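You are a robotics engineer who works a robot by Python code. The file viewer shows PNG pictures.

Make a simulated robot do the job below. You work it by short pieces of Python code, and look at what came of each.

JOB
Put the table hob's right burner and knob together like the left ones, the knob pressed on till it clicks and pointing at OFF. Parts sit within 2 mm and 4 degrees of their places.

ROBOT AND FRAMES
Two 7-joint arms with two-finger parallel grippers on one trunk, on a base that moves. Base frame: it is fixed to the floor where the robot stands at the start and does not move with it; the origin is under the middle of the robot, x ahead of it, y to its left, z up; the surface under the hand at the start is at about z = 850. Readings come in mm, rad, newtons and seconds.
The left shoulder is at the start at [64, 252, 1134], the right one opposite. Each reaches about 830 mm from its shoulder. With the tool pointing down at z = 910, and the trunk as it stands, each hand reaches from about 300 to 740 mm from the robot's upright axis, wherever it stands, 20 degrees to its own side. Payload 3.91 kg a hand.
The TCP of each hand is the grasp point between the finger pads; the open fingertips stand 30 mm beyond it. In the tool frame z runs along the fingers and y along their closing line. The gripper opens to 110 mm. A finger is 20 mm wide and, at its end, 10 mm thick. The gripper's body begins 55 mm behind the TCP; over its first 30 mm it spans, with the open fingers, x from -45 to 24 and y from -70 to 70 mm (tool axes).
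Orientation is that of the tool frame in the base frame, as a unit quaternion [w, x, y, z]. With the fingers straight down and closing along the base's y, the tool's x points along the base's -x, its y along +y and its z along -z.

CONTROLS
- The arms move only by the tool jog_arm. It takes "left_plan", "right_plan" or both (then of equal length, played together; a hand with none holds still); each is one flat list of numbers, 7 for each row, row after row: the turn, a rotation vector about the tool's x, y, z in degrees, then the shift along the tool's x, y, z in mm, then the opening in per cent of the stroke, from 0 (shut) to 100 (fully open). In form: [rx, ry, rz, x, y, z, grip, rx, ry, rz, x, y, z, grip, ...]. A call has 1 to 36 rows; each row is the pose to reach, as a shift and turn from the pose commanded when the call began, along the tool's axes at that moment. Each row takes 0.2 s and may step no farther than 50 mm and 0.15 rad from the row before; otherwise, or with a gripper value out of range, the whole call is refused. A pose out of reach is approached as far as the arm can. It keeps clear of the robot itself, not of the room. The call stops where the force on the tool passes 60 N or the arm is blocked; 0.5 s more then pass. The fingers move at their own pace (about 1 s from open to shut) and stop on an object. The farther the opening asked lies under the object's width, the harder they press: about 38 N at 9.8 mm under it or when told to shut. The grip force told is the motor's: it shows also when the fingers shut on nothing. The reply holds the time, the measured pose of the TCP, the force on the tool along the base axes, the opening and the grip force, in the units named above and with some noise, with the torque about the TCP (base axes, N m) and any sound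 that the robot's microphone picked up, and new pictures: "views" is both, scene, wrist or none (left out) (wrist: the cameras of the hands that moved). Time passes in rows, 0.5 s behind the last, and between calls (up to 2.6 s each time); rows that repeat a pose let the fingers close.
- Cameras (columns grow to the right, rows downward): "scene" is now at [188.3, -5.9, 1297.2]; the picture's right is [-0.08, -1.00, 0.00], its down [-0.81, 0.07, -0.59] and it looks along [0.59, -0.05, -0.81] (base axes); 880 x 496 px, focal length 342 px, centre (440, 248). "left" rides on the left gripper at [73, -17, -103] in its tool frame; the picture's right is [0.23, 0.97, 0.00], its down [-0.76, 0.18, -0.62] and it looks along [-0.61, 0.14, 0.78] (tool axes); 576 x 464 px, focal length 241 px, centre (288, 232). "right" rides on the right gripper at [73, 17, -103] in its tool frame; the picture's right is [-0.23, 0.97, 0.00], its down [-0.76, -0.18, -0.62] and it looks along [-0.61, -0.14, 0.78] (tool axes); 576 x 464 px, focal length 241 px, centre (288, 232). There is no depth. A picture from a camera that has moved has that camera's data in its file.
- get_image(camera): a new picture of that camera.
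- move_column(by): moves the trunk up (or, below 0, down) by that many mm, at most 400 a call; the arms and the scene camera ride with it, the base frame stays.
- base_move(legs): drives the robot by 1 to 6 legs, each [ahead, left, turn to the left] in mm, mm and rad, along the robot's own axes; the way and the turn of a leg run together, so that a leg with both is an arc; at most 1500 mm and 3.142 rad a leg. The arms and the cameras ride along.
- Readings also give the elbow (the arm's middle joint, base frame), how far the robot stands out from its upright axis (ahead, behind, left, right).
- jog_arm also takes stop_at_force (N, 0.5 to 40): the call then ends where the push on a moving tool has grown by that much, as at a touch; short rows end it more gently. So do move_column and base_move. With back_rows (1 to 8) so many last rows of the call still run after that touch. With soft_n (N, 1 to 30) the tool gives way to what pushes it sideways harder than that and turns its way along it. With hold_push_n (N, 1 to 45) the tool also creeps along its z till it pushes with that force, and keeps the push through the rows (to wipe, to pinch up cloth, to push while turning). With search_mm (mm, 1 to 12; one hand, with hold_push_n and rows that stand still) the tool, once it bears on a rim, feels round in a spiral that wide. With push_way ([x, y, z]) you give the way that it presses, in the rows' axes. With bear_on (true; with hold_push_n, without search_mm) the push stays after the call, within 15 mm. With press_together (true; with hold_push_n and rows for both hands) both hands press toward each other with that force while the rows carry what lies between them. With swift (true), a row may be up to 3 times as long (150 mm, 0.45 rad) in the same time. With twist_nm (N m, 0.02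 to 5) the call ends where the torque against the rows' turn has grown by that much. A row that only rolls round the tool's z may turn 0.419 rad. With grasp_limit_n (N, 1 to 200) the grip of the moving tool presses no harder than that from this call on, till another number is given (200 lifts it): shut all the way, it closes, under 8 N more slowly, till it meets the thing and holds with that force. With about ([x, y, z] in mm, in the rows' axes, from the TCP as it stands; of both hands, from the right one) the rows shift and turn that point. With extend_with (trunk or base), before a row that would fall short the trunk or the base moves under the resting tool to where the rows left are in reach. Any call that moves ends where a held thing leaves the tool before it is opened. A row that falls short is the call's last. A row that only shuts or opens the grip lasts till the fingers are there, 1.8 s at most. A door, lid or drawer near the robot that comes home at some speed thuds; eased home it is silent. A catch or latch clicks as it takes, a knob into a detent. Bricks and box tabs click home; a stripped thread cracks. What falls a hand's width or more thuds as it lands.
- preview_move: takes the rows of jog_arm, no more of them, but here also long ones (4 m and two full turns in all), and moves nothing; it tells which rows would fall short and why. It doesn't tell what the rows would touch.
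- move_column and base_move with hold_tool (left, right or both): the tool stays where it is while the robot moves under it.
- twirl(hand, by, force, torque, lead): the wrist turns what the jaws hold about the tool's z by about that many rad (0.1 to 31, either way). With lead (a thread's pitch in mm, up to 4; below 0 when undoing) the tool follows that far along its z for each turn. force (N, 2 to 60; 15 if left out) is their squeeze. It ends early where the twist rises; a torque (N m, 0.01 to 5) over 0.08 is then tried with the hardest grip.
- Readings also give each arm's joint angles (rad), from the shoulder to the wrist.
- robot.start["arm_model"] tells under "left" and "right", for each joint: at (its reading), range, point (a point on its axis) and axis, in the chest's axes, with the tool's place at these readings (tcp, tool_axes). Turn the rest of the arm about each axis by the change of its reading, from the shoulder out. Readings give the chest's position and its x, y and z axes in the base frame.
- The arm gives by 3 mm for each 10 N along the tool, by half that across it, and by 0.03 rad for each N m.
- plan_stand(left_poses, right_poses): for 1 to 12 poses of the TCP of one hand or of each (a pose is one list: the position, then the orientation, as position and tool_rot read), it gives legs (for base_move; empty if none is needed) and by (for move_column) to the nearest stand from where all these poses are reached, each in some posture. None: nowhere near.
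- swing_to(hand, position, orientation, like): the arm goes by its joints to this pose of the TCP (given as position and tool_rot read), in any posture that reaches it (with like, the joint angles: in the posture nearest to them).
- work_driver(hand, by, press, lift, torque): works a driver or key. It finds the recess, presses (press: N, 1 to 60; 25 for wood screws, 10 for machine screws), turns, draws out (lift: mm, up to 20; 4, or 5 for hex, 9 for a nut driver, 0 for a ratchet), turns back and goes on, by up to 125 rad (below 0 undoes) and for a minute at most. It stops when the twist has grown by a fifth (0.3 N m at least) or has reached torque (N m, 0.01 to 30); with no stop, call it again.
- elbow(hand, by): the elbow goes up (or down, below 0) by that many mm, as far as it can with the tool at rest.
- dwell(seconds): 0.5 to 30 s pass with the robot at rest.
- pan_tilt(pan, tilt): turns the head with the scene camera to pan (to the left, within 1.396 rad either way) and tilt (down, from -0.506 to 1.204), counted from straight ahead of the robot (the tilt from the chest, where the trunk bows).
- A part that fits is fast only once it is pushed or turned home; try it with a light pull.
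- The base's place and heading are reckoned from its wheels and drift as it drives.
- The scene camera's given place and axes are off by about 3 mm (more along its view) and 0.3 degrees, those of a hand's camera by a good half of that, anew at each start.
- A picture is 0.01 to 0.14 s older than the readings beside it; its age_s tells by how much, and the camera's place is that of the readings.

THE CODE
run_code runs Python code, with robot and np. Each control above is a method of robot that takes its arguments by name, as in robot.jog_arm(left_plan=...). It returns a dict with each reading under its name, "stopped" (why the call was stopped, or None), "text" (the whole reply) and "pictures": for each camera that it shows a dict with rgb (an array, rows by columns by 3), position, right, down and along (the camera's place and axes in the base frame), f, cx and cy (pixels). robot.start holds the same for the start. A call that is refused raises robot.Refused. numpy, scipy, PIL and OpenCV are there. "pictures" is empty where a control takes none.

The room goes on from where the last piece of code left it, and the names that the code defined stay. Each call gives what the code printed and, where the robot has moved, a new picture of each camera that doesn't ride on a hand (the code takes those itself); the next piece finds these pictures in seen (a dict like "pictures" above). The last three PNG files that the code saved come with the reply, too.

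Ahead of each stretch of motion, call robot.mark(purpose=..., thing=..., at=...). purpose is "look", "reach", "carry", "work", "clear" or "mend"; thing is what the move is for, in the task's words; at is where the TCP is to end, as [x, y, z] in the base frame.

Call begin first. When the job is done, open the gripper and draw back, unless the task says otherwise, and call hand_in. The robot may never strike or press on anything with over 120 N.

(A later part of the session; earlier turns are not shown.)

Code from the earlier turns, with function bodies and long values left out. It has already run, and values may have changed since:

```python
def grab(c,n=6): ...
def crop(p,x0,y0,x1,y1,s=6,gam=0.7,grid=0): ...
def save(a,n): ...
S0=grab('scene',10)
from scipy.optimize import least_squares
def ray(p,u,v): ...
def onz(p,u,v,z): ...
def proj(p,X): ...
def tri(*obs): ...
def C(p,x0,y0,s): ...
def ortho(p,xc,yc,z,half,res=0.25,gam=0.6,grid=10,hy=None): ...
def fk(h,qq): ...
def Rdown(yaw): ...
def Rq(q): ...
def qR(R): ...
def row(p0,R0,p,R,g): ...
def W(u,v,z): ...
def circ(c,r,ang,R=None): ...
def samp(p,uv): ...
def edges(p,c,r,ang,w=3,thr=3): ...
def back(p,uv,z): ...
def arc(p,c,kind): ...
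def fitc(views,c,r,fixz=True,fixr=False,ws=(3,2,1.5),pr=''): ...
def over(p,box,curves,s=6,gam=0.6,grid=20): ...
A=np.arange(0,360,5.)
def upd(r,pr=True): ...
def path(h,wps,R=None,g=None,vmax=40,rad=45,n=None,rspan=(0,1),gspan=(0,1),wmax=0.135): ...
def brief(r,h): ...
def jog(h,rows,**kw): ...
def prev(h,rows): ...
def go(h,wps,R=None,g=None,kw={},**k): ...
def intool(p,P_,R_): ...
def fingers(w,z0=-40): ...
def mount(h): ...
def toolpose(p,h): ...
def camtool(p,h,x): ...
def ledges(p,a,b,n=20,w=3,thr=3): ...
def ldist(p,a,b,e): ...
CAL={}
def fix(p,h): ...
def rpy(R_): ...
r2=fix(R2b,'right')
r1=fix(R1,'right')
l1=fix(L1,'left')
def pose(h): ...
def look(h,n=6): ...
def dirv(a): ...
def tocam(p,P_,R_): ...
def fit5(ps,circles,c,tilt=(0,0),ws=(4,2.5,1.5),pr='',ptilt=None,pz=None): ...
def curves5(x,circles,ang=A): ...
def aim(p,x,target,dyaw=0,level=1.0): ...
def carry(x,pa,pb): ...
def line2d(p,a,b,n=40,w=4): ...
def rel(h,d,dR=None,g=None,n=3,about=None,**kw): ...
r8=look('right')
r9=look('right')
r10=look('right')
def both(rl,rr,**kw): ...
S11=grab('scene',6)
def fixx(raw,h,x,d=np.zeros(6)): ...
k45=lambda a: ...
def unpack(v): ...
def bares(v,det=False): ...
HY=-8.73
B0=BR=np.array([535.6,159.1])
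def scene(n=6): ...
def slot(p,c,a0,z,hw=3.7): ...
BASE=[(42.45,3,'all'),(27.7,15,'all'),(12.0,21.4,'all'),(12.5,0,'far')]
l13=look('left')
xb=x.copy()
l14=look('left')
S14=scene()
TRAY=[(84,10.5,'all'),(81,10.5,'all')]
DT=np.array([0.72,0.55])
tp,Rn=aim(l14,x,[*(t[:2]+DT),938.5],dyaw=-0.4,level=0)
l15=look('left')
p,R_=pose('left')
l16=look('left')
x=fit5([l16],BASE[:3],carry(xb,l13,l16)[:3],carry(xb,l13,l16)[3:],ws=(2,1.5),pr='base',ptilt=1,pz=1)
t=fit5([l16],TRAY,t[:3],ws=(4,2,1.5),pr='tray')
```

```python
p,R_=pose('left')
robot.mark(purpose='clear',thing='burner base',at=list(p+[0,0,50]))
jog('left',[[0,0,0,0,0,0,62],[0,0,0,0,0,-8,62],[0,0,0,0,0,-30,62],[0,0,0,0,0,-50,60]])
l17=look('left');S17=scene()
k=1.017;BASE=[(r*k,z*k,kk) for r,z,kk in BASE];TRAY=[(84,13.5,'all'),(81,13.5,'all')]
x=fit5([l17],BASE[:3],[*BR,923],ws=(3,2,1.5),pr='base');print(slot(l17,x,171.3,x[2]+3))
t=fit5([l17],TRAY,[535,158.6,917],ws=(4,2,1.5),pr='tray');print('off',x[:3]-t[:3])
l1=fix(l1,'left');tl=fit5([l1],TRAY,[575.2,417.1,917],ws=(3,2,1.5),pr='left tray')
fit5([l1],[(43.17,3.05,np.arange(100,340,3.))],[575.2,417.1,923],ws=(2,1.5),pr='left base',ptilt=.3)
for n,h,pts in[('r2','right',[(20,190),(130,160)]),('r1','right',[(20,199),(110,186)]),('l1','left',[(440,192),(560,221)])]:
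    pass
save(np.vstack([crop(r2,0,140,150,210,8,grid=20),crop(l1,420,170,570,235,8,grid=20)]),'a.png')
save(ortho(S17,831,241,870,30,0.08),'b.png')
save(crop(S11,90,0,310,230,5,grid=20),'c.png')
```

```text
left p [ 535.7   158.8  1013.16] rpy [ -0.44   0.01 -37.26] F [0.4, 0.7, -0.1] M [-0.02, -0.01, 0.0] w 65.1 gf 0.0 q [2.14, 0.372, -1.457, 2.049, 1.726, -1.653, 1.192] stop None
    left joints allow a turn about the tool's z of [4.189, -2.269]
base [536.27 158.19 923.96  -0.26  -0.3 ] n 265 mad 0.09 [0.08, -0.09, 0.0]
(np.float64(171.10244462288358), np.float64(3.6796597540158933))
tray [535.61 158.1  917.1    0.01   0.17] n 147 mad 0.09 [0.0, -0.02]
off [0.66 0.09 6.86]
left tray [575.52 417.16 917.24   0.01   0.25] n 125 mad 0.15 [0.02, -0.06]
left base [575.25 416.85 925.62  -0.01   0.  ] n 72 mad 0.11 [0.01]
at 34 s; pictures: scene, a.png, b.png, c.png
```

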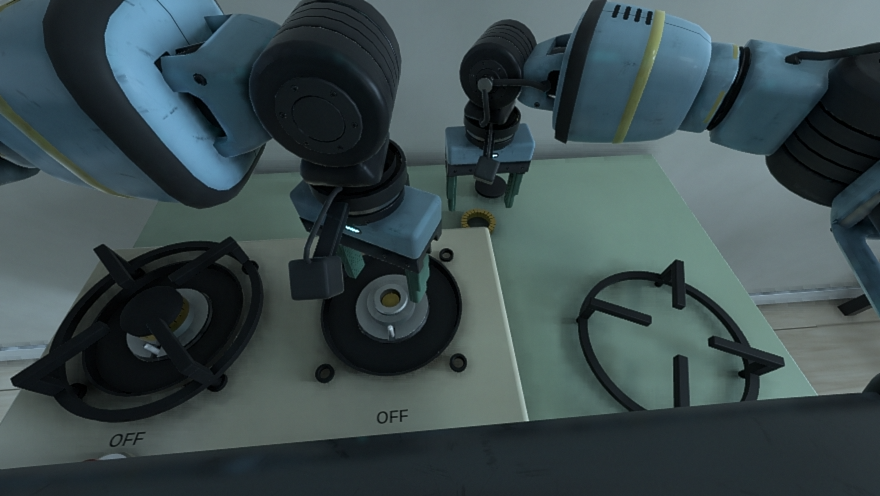

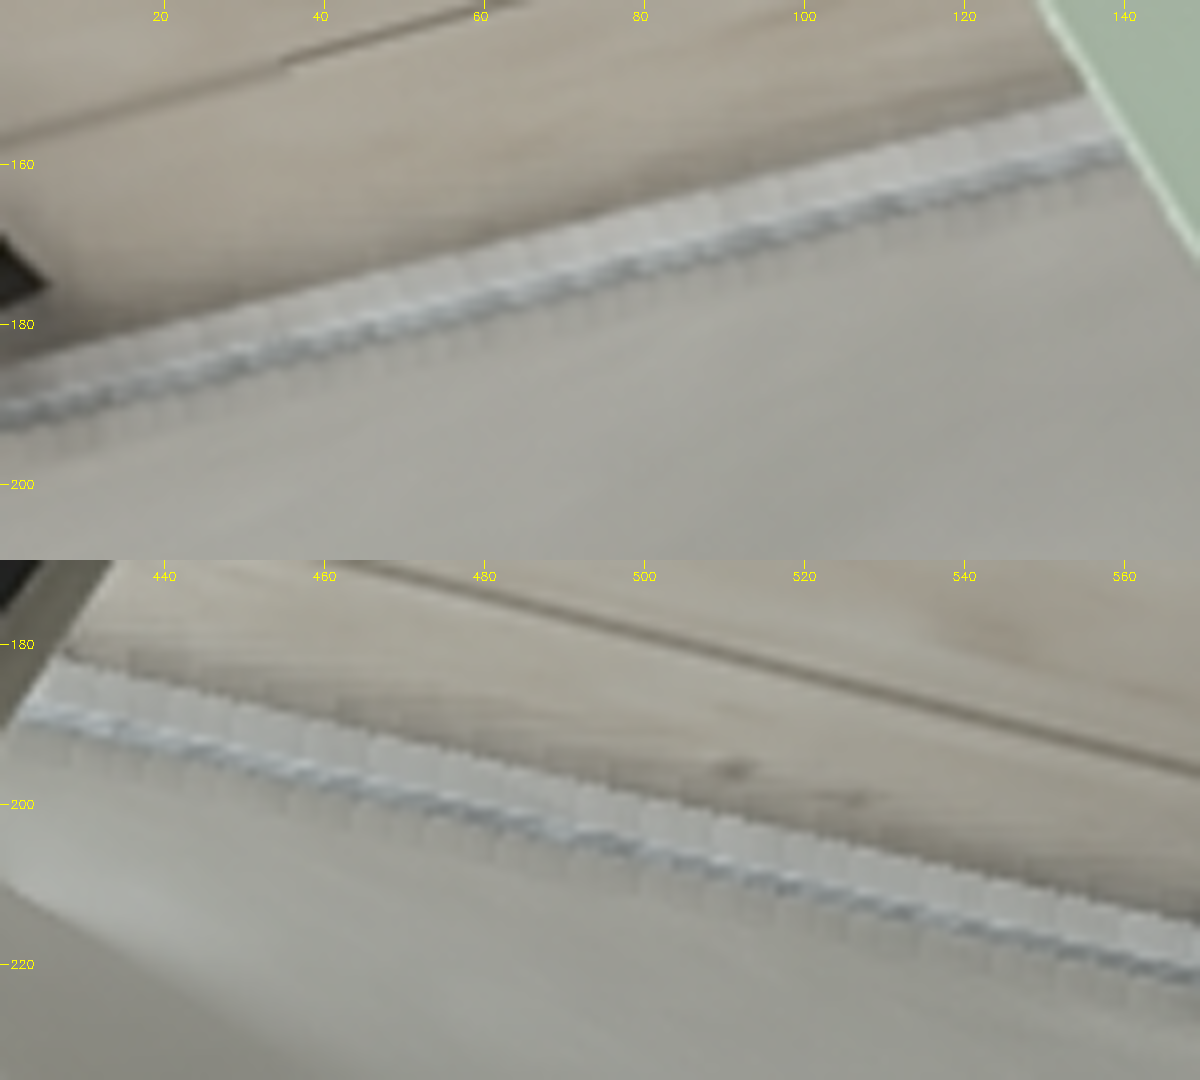

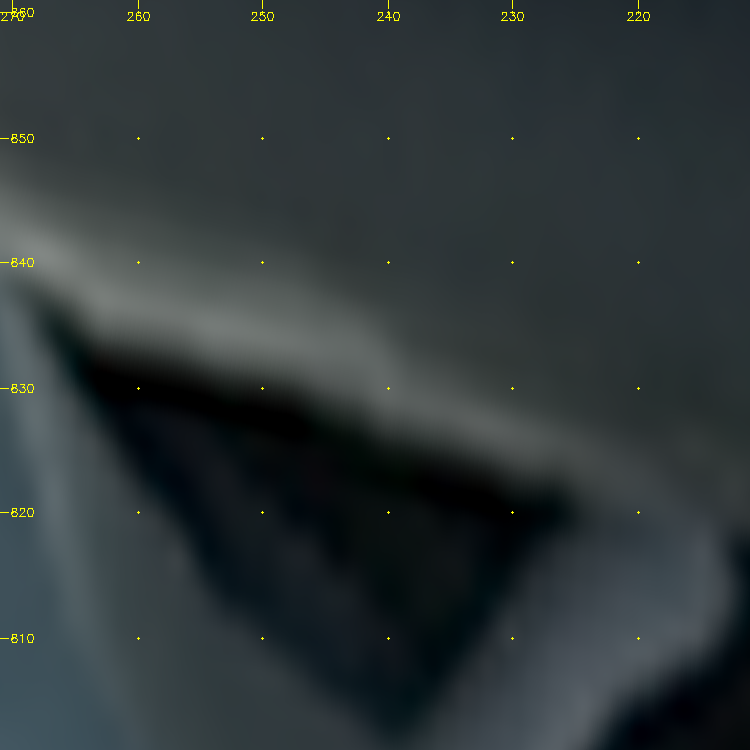

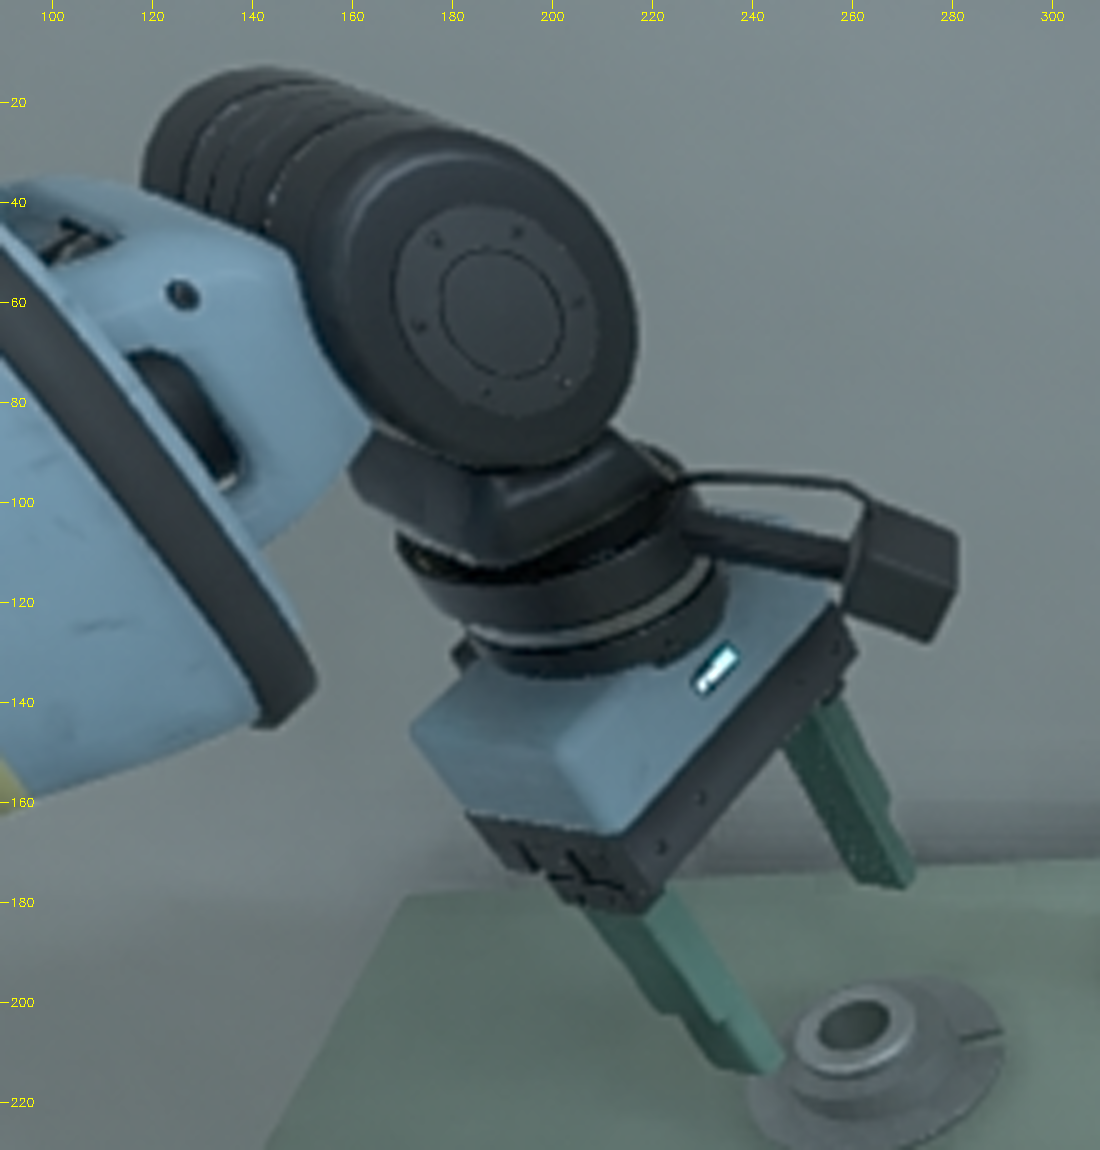

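```python
U=dirv(HY)[:2];V=dirv(HY+90)[:2]
def uv_(P): return np.round([(P[:2]-B0)@U,(P[:2]-B0)@V],1)
r2=fix(r2,'right')
print([uv_(onz(*a,0)) for a in[(r2,80,140+207/8),(r2,130,140+108/8),(l1,420+165/8,170+123/8),(l1,540,170+303/8)]])
def sfix(raw):
    q=dict(raw);q.update(fixx(raw,'scene',CAL['scene']));q['raw']=raw;return q
s11=sfix(S11);r1=fix(r1,'right');r11=look('right')
print('table back',uv_(onz(s11,330,171.8,847)))
kn=fitc([(s11,'far'),(l1,'far'),(r1,'far')],[831,241,870],18.5,fixz=False,pr='knob top')
fitc([(s11,'near'),(l1,'near'),(r1,'near')],[831,241,847],19,pr='knob bottom');print(uv_(kn))
save(np.hstack([ortho(p,*kn[:3],28,0.1) for p in(s11,l1,r1)]),'a.png')
bz=fitc([(s11,'far'),(r11,'far')],[740,105,855],25,fixz=False,pr='bezel top')
save(crop(r11,150,60,500,290,4,0.7,20),'b.png')
```

```text
[array([  355.8, -1397.1]), array([  356.3, -1145.7]), array([ 353.3, 1153.9]), array([ 349.7, 1829.2])]
table back [340.7 131.5]
knob top [831.76 240.92 870.09  17.05] n 121 mad 0.25
knob bottom [832.26 240.84 847.    18.2 ] n 144 mad 0.26
[280.3 125.8]
bezel top [741.16 105.69 854.23  24.18] n 67 mad 0.22
at 34 s; pictures: a.png, b.png
```

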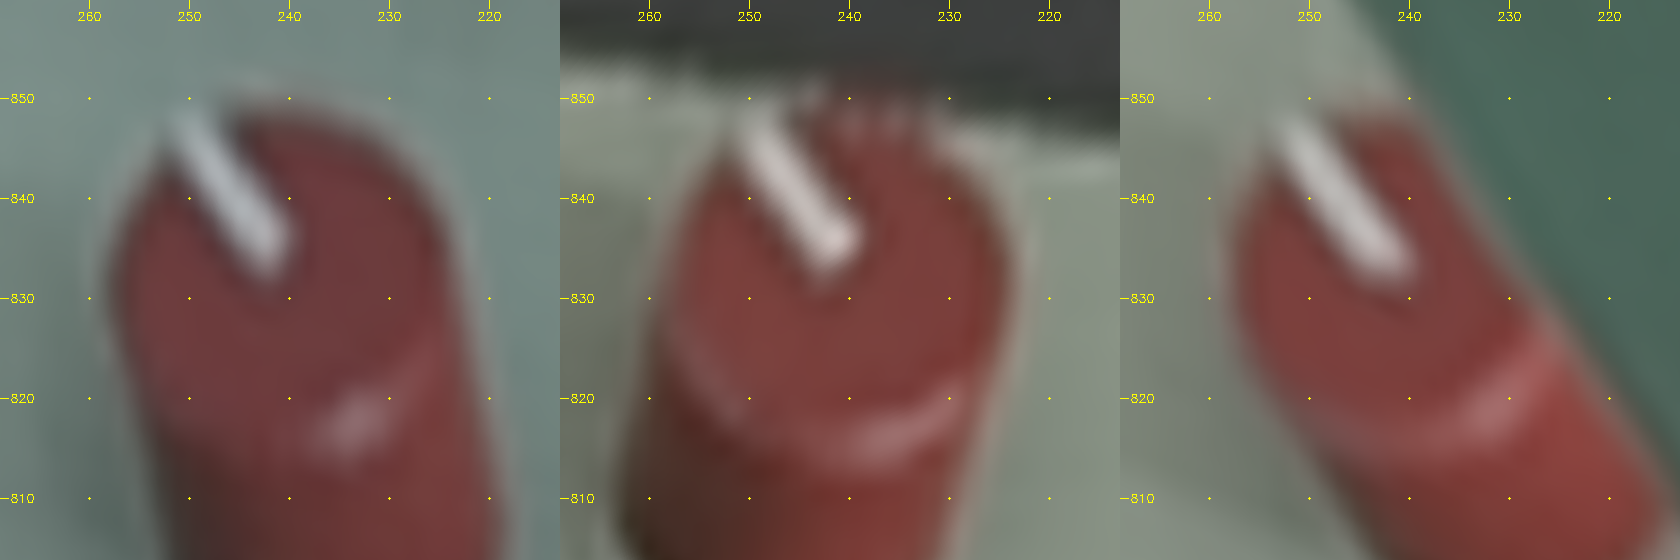

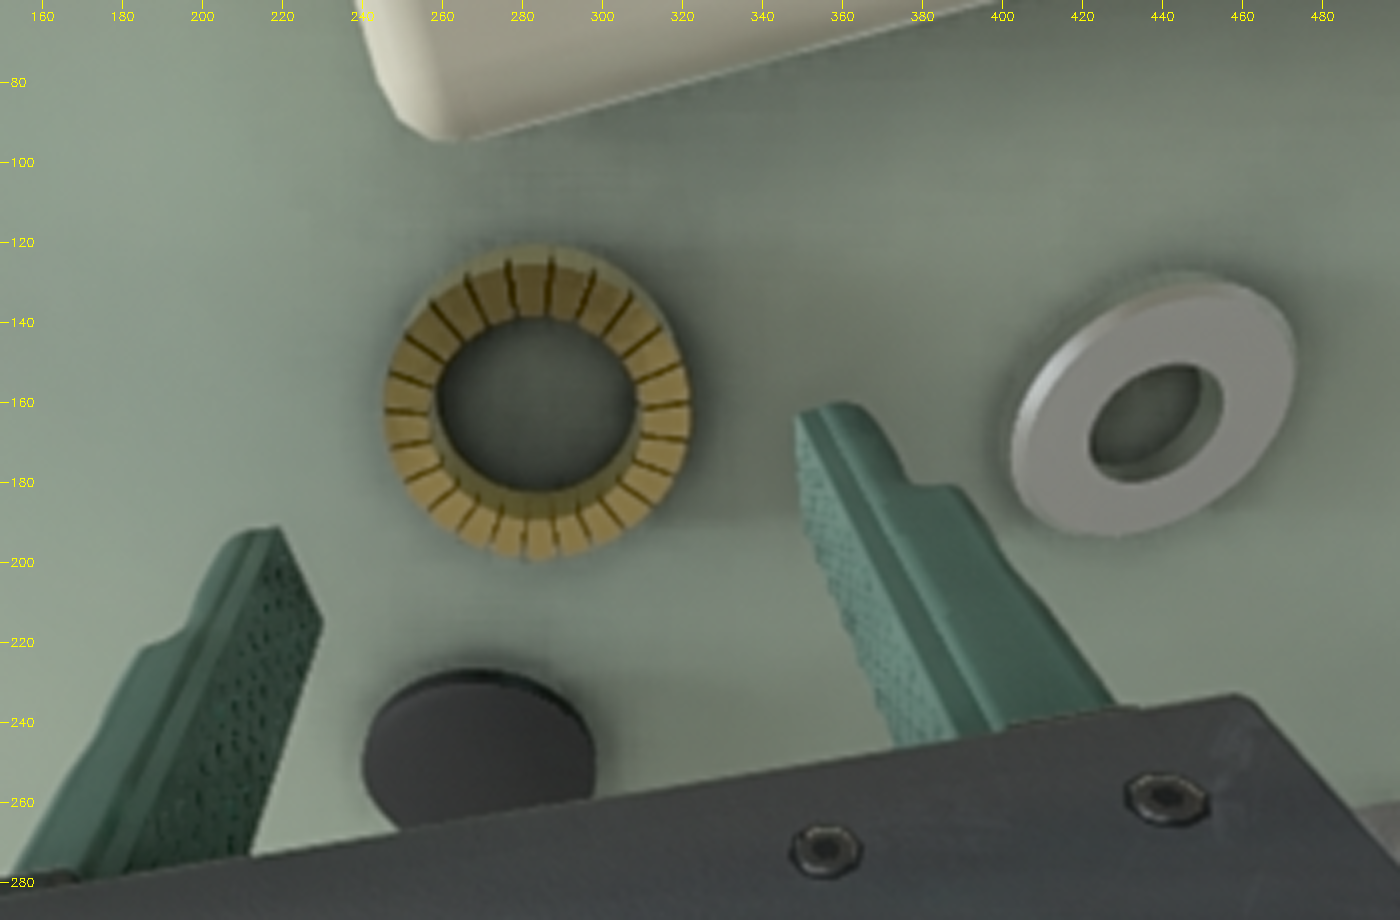

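```python
c1=fitc([(r11,'near')],[690.3,-5.6,860],19.8,pr='crown in top',ws=(3,2,1.5))
c2=fitc([(r11,'far')],[690.3,-5.6,860],28.8,pr='crown top',ws=(3,2,1.5))
cc=(c1[:2]+c2[:2])/2;assert np.linalg.norm(cc-[691,-5.5])<3
rl=path('left',[[822,238,1013],[831.8,240.9,928]],Rdown(15),52,rad=60,rspan=(0,0.8));print(len(rl))
rr=path('right',[[*cc,880.6]],Rdown(HY),66,n=len(rl))
robot.mark(purpose='reach',thing='burner crown',at=[*cc,880.6])
both(rl,rr)
r12=look('right');l18=look('left')
c1=fitc([(r12,'near')],[*cc,860],19.8,pr='crown in top',ws=(4,2,1.5));print(c1[:2]-r12['P'][:2])
if np.linalg.norm(c1[:2]-r12['P'][:2])<3:
    jog('right',[[0,0,0,0,0,0,42]]*2)
r13=look('right')
save(crop(l18,190,70,390,250,6,0.7,20),'a.png');save(crop(r13,190,90,390,270,7,0.7,20),'b.png')
```

```text
crown in top [690.46  -5.74 860.    19.77] n 50 mad 0.07
crown top [691.04  -5.79 860.    28.99] n 45 mad 0.10
12
left p [833.72 242.55 926.36] rpy [ 0.15  0.15 14.95] F [0.3, -0.2, 0.6] M [-0.01, 0.01, 0.04] w 59.0 gf 0.1 q [1.993, 0.29, -1.553, 0.915, 1.534, -1.552, 1.04] stop None
    left joints allow a turn about the tool's z of [4.014, -1.92]
    right joints allow a turn about the tool's z of [5.061, -0.873]
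right p [692.6   -5.66 879.8 ] rpy [ 0.01 -0.16 -8.85] F [0.3, 0.9, 0.9] M [-0.01, -0.01, 0.02] w 73.7 gf 0.1 q [2.007, 0.394, -1.728, 1.457, -1.585, 1.398, -2.073] stop None
    left joints allow a turn about the tool's z of [4.014, -1.92]
    right joints allow a turn about the tool's z of [5.061, -0.873]
crown in top [692.54  -5.47 860.    19.83] n 50 mad 0.07
[-0.06  0.18]
right p [692.78  -6.32 880.4 ] rpy [ 0.03 -0.17 -8.93] F [0.2, -0.8, 0.7] M [0.07, -0.01, 0.01] w 56.7 gf 37.8 q [2.007, 0.393, -1.726, 1.454, -1.583, 1.398, -2.077] stop None
    left_mean force [0.22, -0.05, -0.1]
    right_mean force [0.02, -0.53, 0.11]
    right joints allow a turn about the tool's z of [5.061, -0.873]
at 37 s; pictures: scene, a.png, b.png
```

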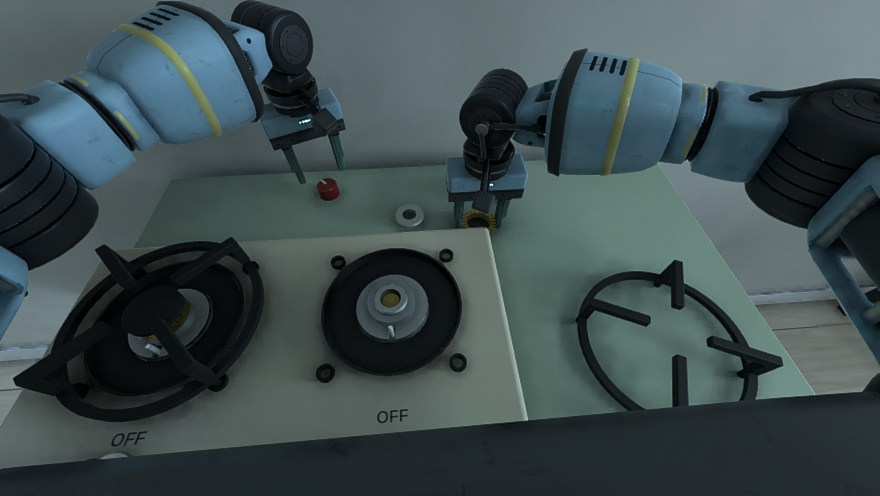

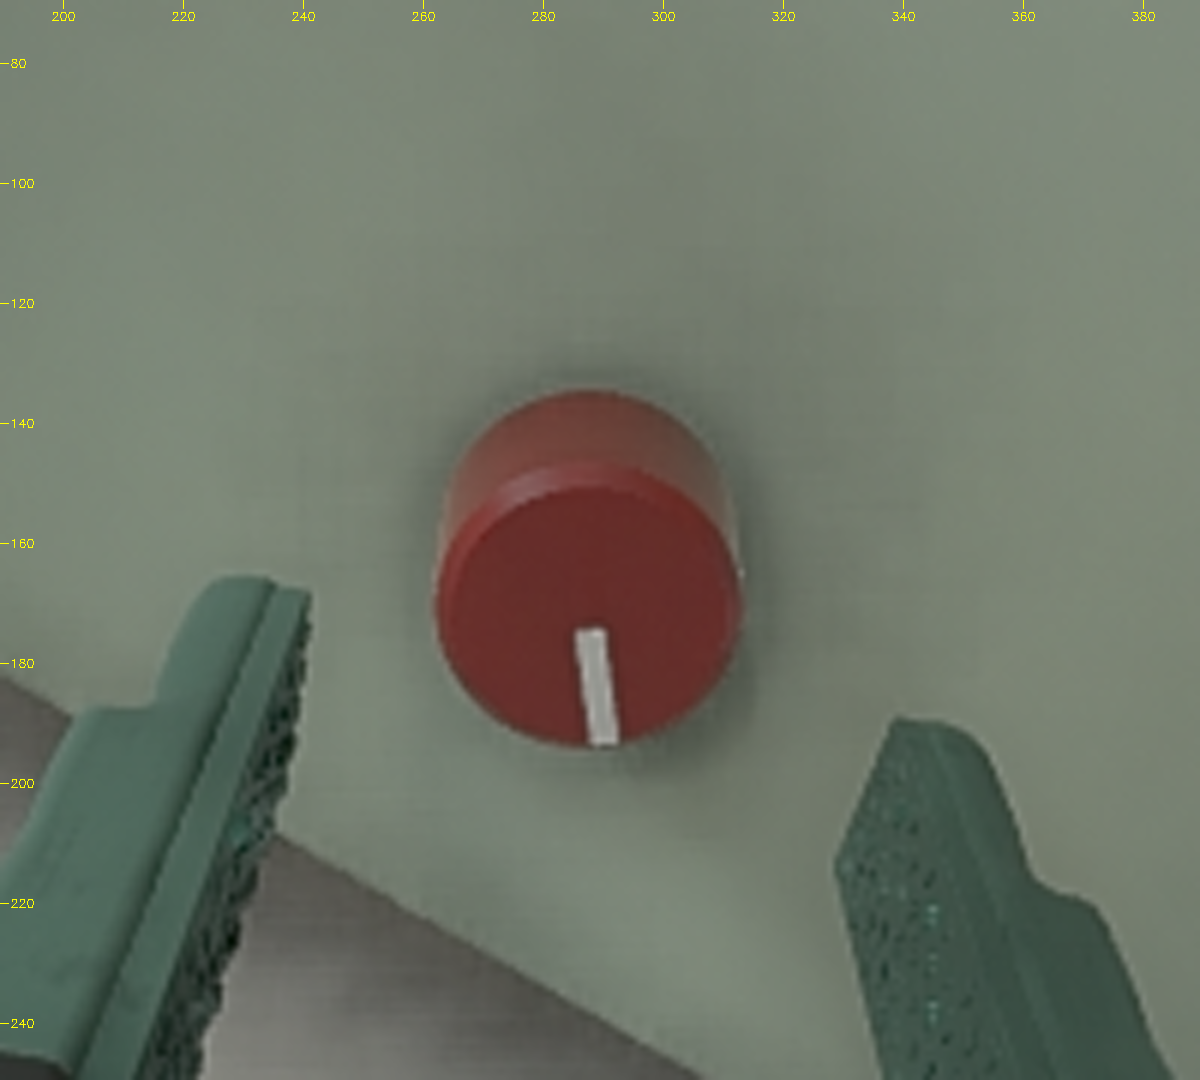

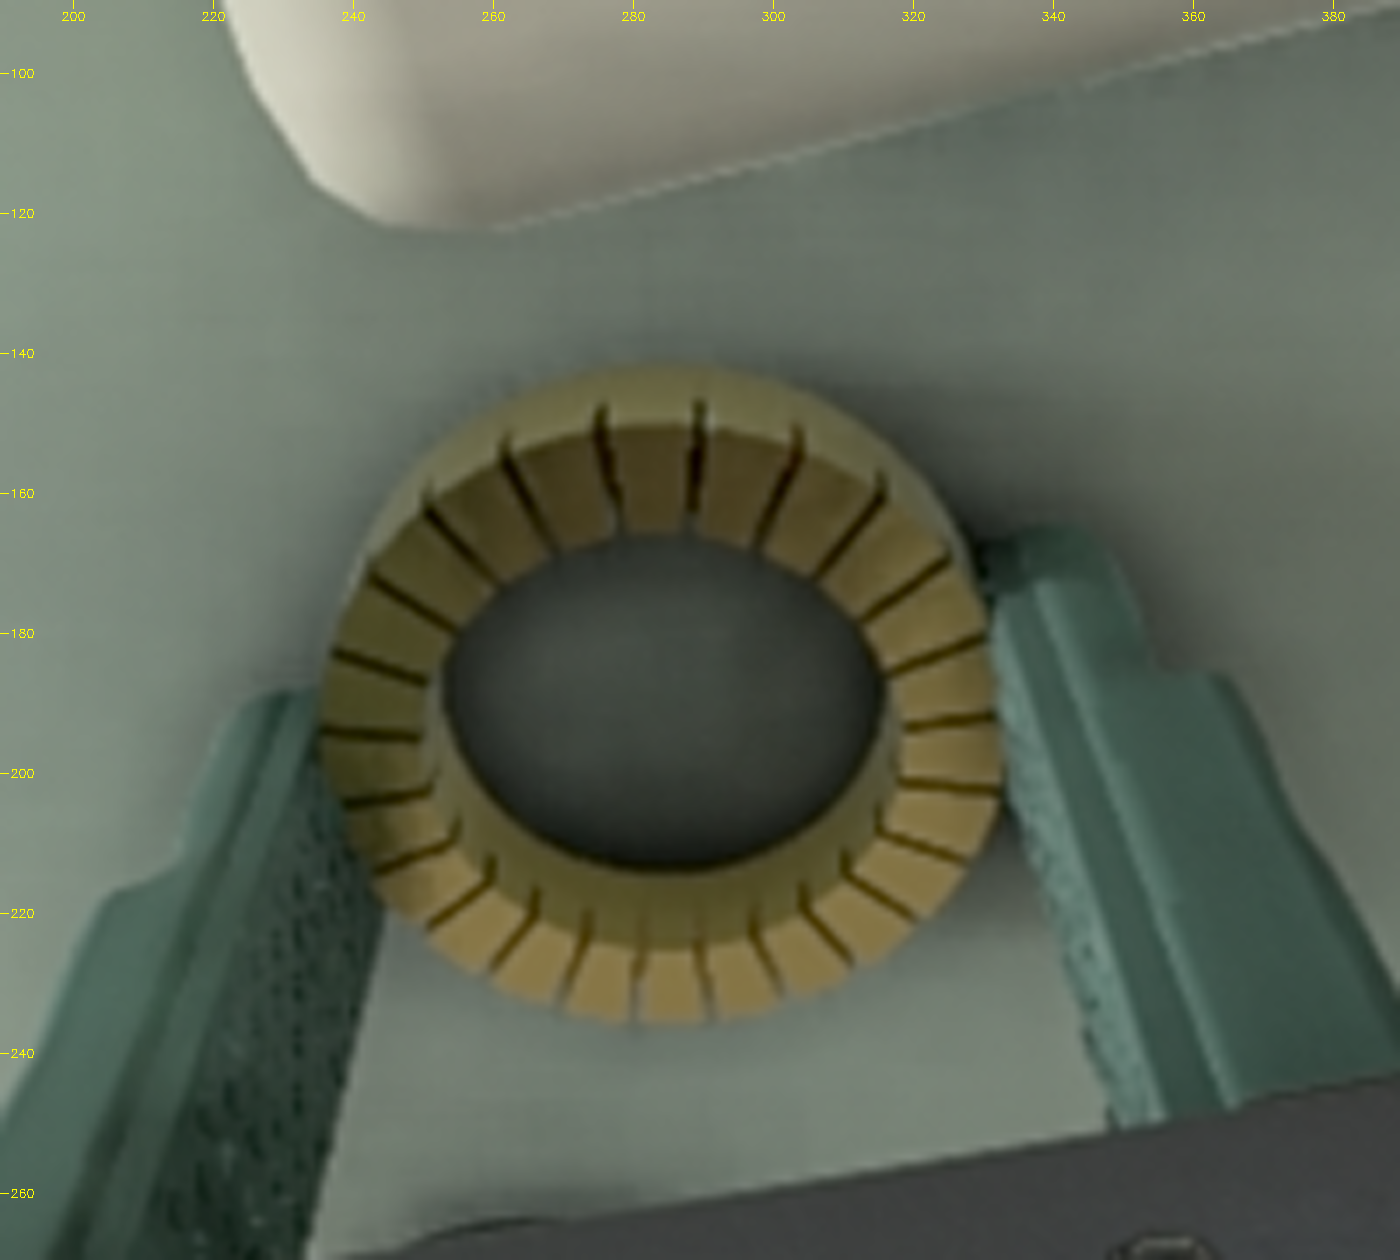

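```python
c=fitc([(r13,'all')],[692.6,-6,860],28.9,pr='top out',ws=(3,1.5));ci_=fitc([(r13,'all')],c[:3],19.8,pr='top in',ws=(2,1.5))
def zfit(p,c,r,k,z0,w=3):
    for w in(w,1.5):
        e=edges(p,[*c[:2],z0],r,arc(p,c,k),w,1.5);z0=least_squares(lambda z:np.linalg.norm(back(p,e,z[0])[:,:2]-c[:2],axis=1)-r,[z0],loss='cauchy',f_scale=.3).x[0]
    return z0
print(zfit(r13,c,c[3],'near',848),zfit(r13,c,ci_[3],'far',848))
CROWN=[(c[3],12,'all'),(ci_[3],12,'all')];xc=np.array([*c[:2],848,0,0])
tp,Rn=aim(r13,xc,[*BR,949])
robot.mark(purpose='carry',thing='burner crown',at=list(tp-[0,0,11]))
go('right',[r13['P']+[0,0,128],tp+[8,-8,24],tp],Rn,42,rad=42,vmax=38)
r14=look('right');S14=scene()
x0=carry(xc,r13,r14);x=fit5([r14],CROWN,x0[:3],x0[3:],ws=(2,1.5),pr='crown',ptilt=0.3,pz=0.3);print(x0)
t=fit5([r14],TRAY,[535.07,158.6,917],ws=(4,2,1.5),pr='tray')
b=fitc([(r14,np.arange(95,265,3.))],[*BR,t[2]+9.5],43.17,fixr=True,pr='flange')
save(over(r14,(150,0,430,270),curves5(x,CROWN[:1])+curves5(t,TRAY[:1])+[circ(b[:3],b[3],A)],5,0.6),'a.png')
save(crop(S14,310,235,480,385,7,0.5),'b.png')
```

```text
top out [692.36  -6.52 860.    29.06] n 82 mad 0.10
top in [692.26  -6.65 860.    20.37] n 80 mad 0.09
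846.4696744343133 847.6659805398525
right p [534.15 161.66 984.19] rpy [ 0.   -0.15 -8.91] F [-0.8, 0.9, -1.2] M [0.0, -0.03, 0.03] w 56.7 gf 38.0 q [2.197, 0.14, -1.621, 1.878, -1.428, 1.497, -1.412] stop None
    right joints allow a turn about the tool's z of [4.538, -1.571]
crown [533.69 161.39 951.87  -0.05  -0.09] n 166 mad 0.18 [0.12, -0.06]
[533.71 161.45 951.78  -0.02   0.02]
tray [534.81 158.98 917.62   0.16   0.06] n 147 mad 0.07 [0.01, -0.01]
flange [535.35 158.76 927.12  43.17] n 54 mad 0.09
at 40 s; pictures: scene, a.png, b.png
```

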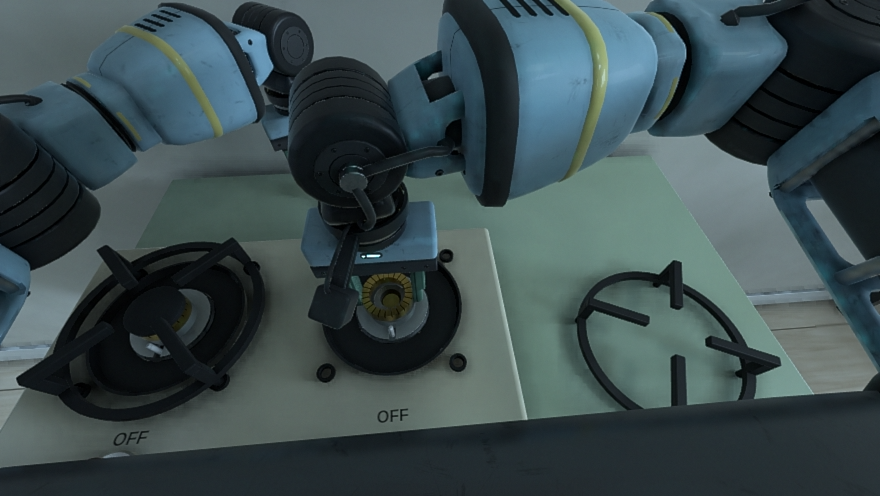

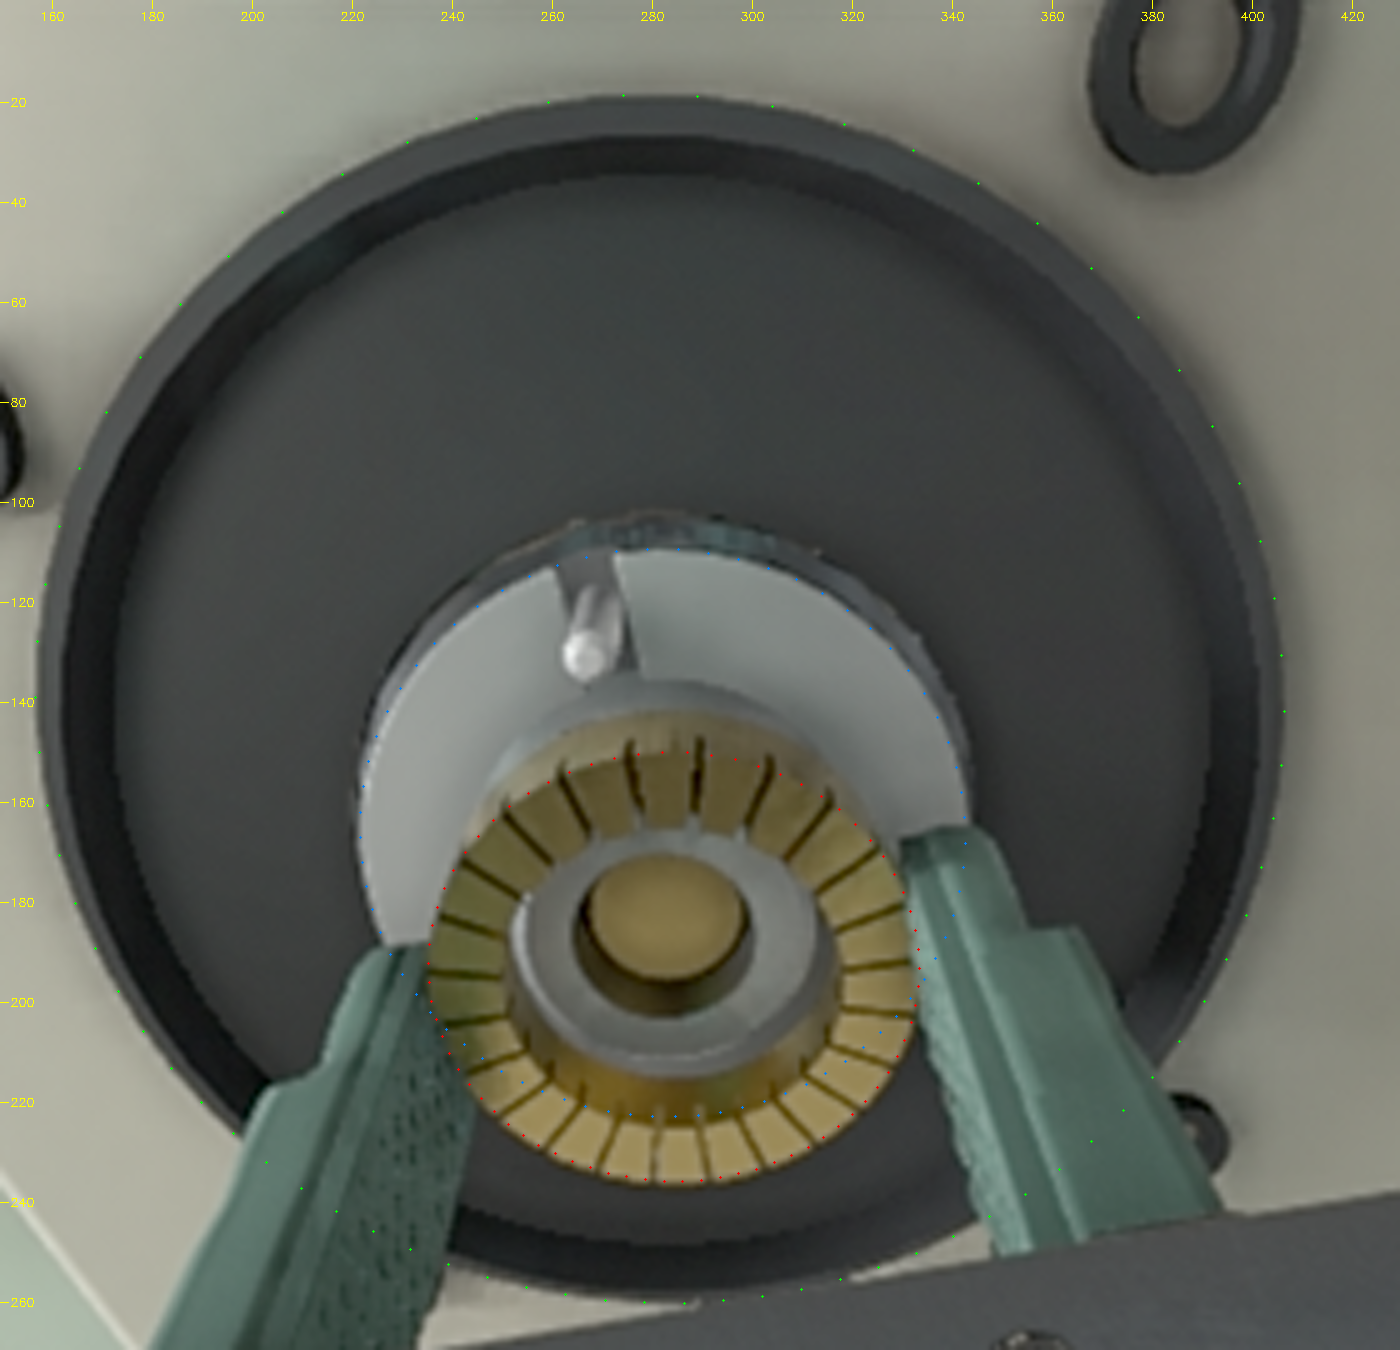

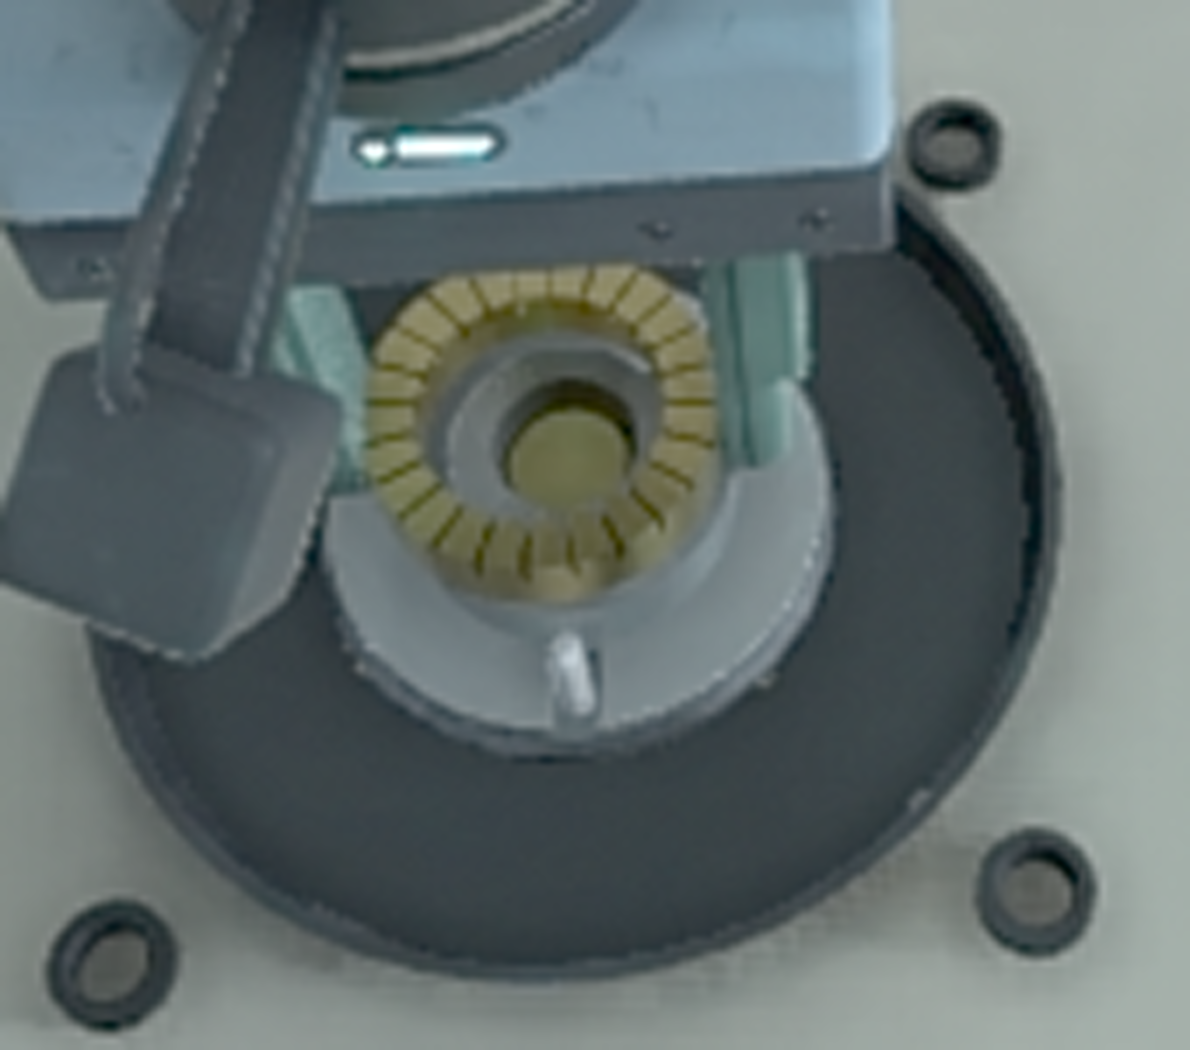

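```python
bo=fitc([(r14,'all')],[*b[:2],t[2]+28.4],12.2,pr='bore')
tp,Rn=aim(r14,x,[*(b[:2]+bo[:2])/2,935.5],level=0)
go('right',[tp+[0,0,13],tp],Rn,42,n=7,rad=1.5,kw=dict(stop_at_force=8))
r15=look('right')
x0=carry(xc,r13,r15);x=fit5([r15],CROWN,x0[:3],x0[3:],ws=(2,1.5),pr='crown',ptilt=1,pz=0.5)
t=fit5([r15],TRAY,t[:3],ws=(4,2,1.5),pr='tray');bo=fitc([(r15,'all')],[*b[:2],t[2]+28.4],12.2,pr='bore')
save(crop(r15,190,80,390,260,7,0.7,20),'a.png')
```

```text
bore [535.32 159.12 946.02  12.2 ] n 90 mad 0.07
right p [536.62 156.23 972.42] rpy [ 0.03 -0.18 -8.89] F [0.3, -0.7, -0.9] M [0.07, -0.01, -0.01] w 56.7 gf 37.9 q [2.18, 0.147, -1.637, 1.881, -1.452, 1.485, -1.415] stop stopped in row 7 (right hand): the force on the tool changed by as much as was asked; the commanded pose now lies on the row's line, as far along as the tool got
    right joints allow a turn about the tool's z of [4.712, -1.571]
    stopped in row 7 (right hand) the force on the tool changed by as much as was asked; the commanded pose now lies on the row's line, as far along as the tool got
crown [536.32 155.95 940.01  -0.15  -0.51] n 162 mad 0.17 [0.09, -0.13]
tray [535.48 158.15 919.64   0.53   1.54] n 108 mad 0.11 [0.03, -0.02]
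bore [534.51 157.15 948.04  11.92] n 90 mad 0.07
at 42 s; pictures: scene, a.png
```

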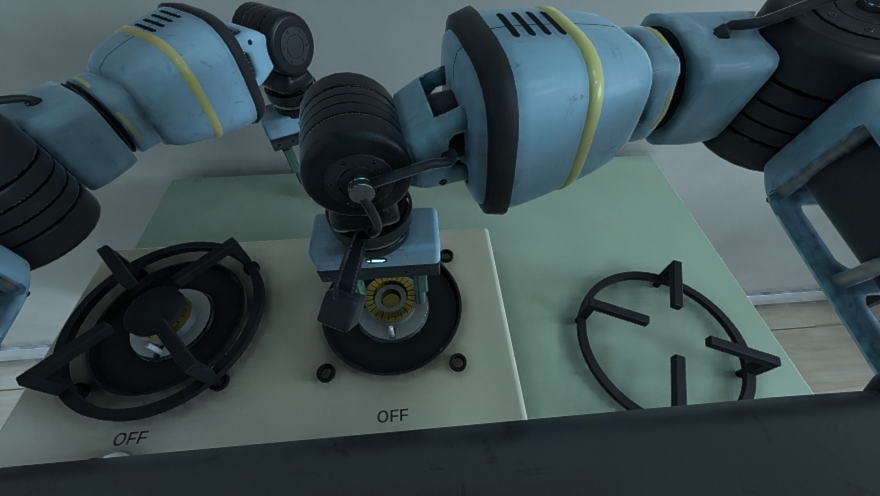

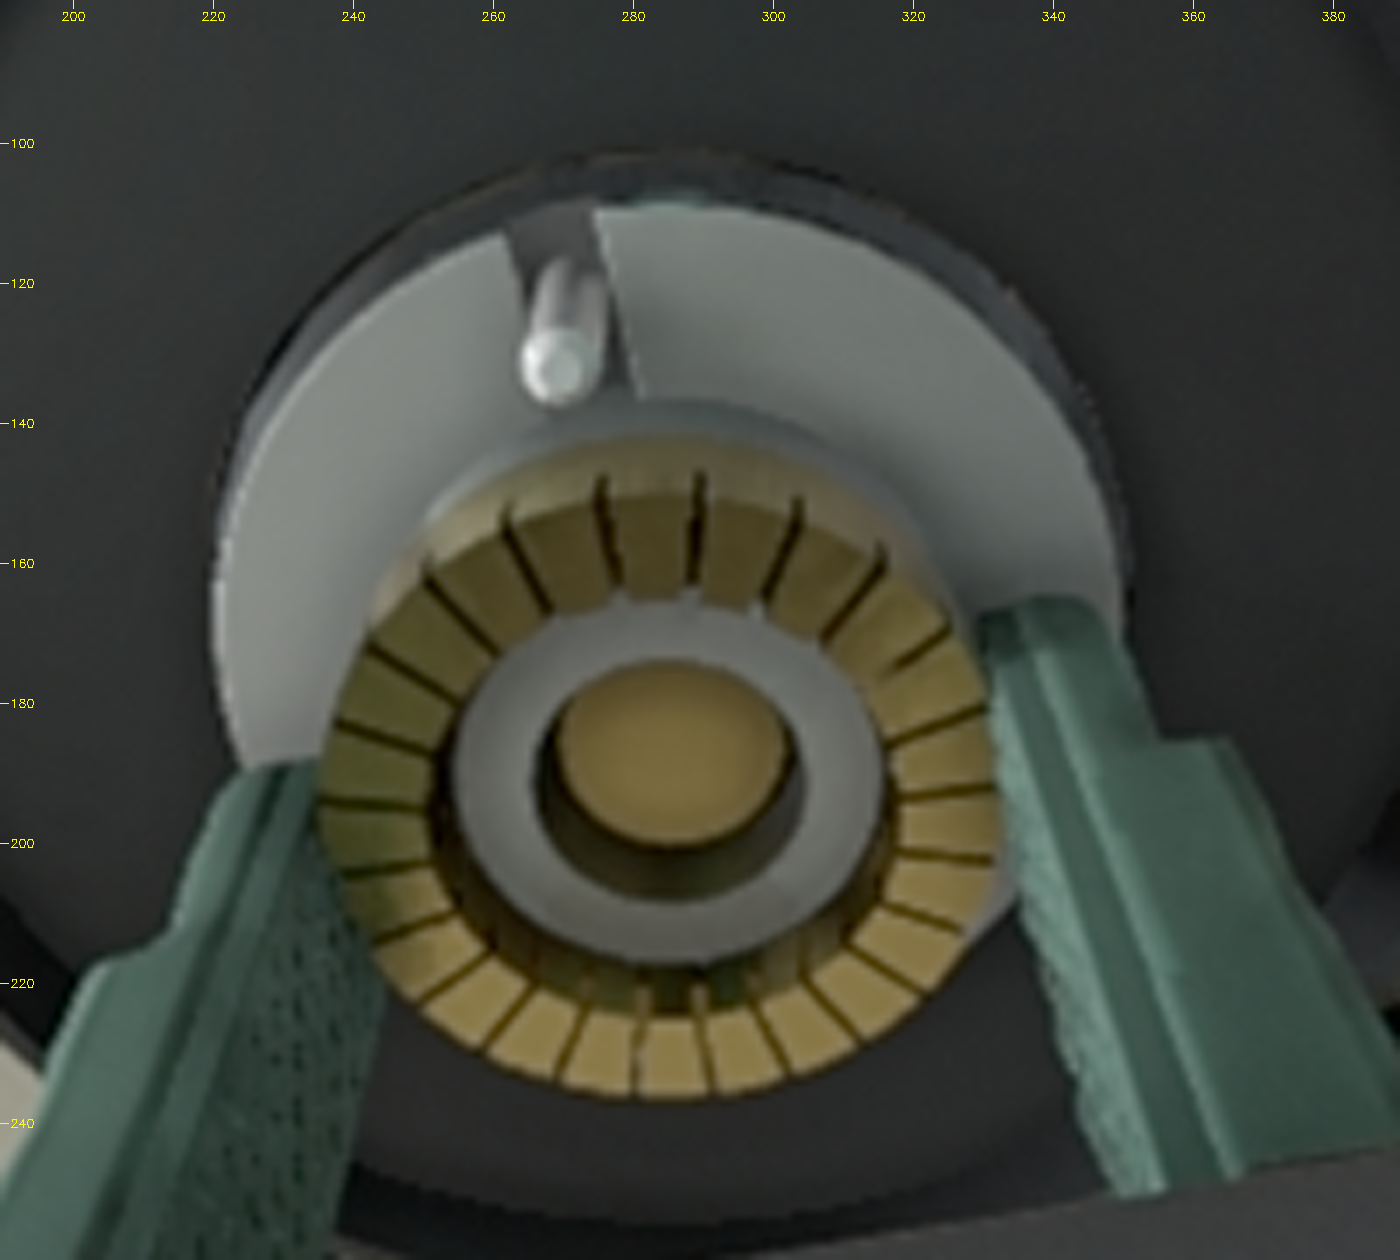

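```python
p,R_=pose('right')
robot.mark(purpose='clear',thing='burner crown',at=list(p+[0,0,30]))
jog('right',[[0,0,0,0,0,0,64],[0,0,0,0,0,-10,66],[0,0,0,0,0,-30,68]])
r16=look('right')
t=fit5([r16],TRAY,[535,158.6,917],ws=(6,3,2,1.5),pr='tray');x=fit5([r16],CROWN,[*BR,940],ws=(4,2,1.5),pr='crown');bo=fitc([(r16,'all')],[*x[:2],t[2]+28.4],12.2,pr='bore')
CRO=x[:3]-t[:3]
robot.mark(purpose='reach',thing='burner cap',at=[771.6,-52.7,882])
go('right',[[765,-48,1000],[771.6,-52.7,915]],Rdown(HY),68,rad=60)
r17=look('right');S17=scene()
cp=fitc([(r17,'far')],[771.6,-52.7,860],29,pr='cap')
save(crop(r17,190,80,390,260,7,0.5,20),'a.png');save(crop(S17,340,260,440,360,10,0.6),'b.png')
save(np.hstack([crop(l1,40,190,100,240,10,0.5),crop(sfix(S0),410,120,470,170,10,0.5)]),'c.png')
```

```text
right p [ 534.03  156.91 1001.67] rpy [ 0.15 -0.24 -8.98] F [0.8, -0.3, -0.3] M [0.0, -0.01, -0.01] w 74.6 gf 0.0 q [2.22, 0.155, -1.588, 1.876, -1.398, 1.527, -1.424] stop None
    right joints allow a turn about the tool's z of [4.712, -1.571]
tray [533.81 158.83 916.48   0.13   0.12] n 149 mad 0.08 [0.0, -0.0]
crown [535.14 158.15 938.91  -0.71  -1.82] n 168 mad 0.18 [0.1, -0.13]
bore [534.3  158.93 944.88  12.14] n 90 mad 0.08
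right p [775.06 -53.   914.97] rpy [ 0.04  0.17 -8.35] F [-0.1, 0.1, 0.1] M [0.0, 0.01, 0.03] w 74.6 gf 0.1 q [2.007, 0.265, -1.658, 0.965, -1.536, 1.482, -2.449] stop None
    right joints allow a turn about the tool's z of [5.411, -0.524]
cap [772.39 -54.62 860.    29.53] n 51 mad 0.08
at 46 s; pictures: scene, a.png, b.png, c.png
```

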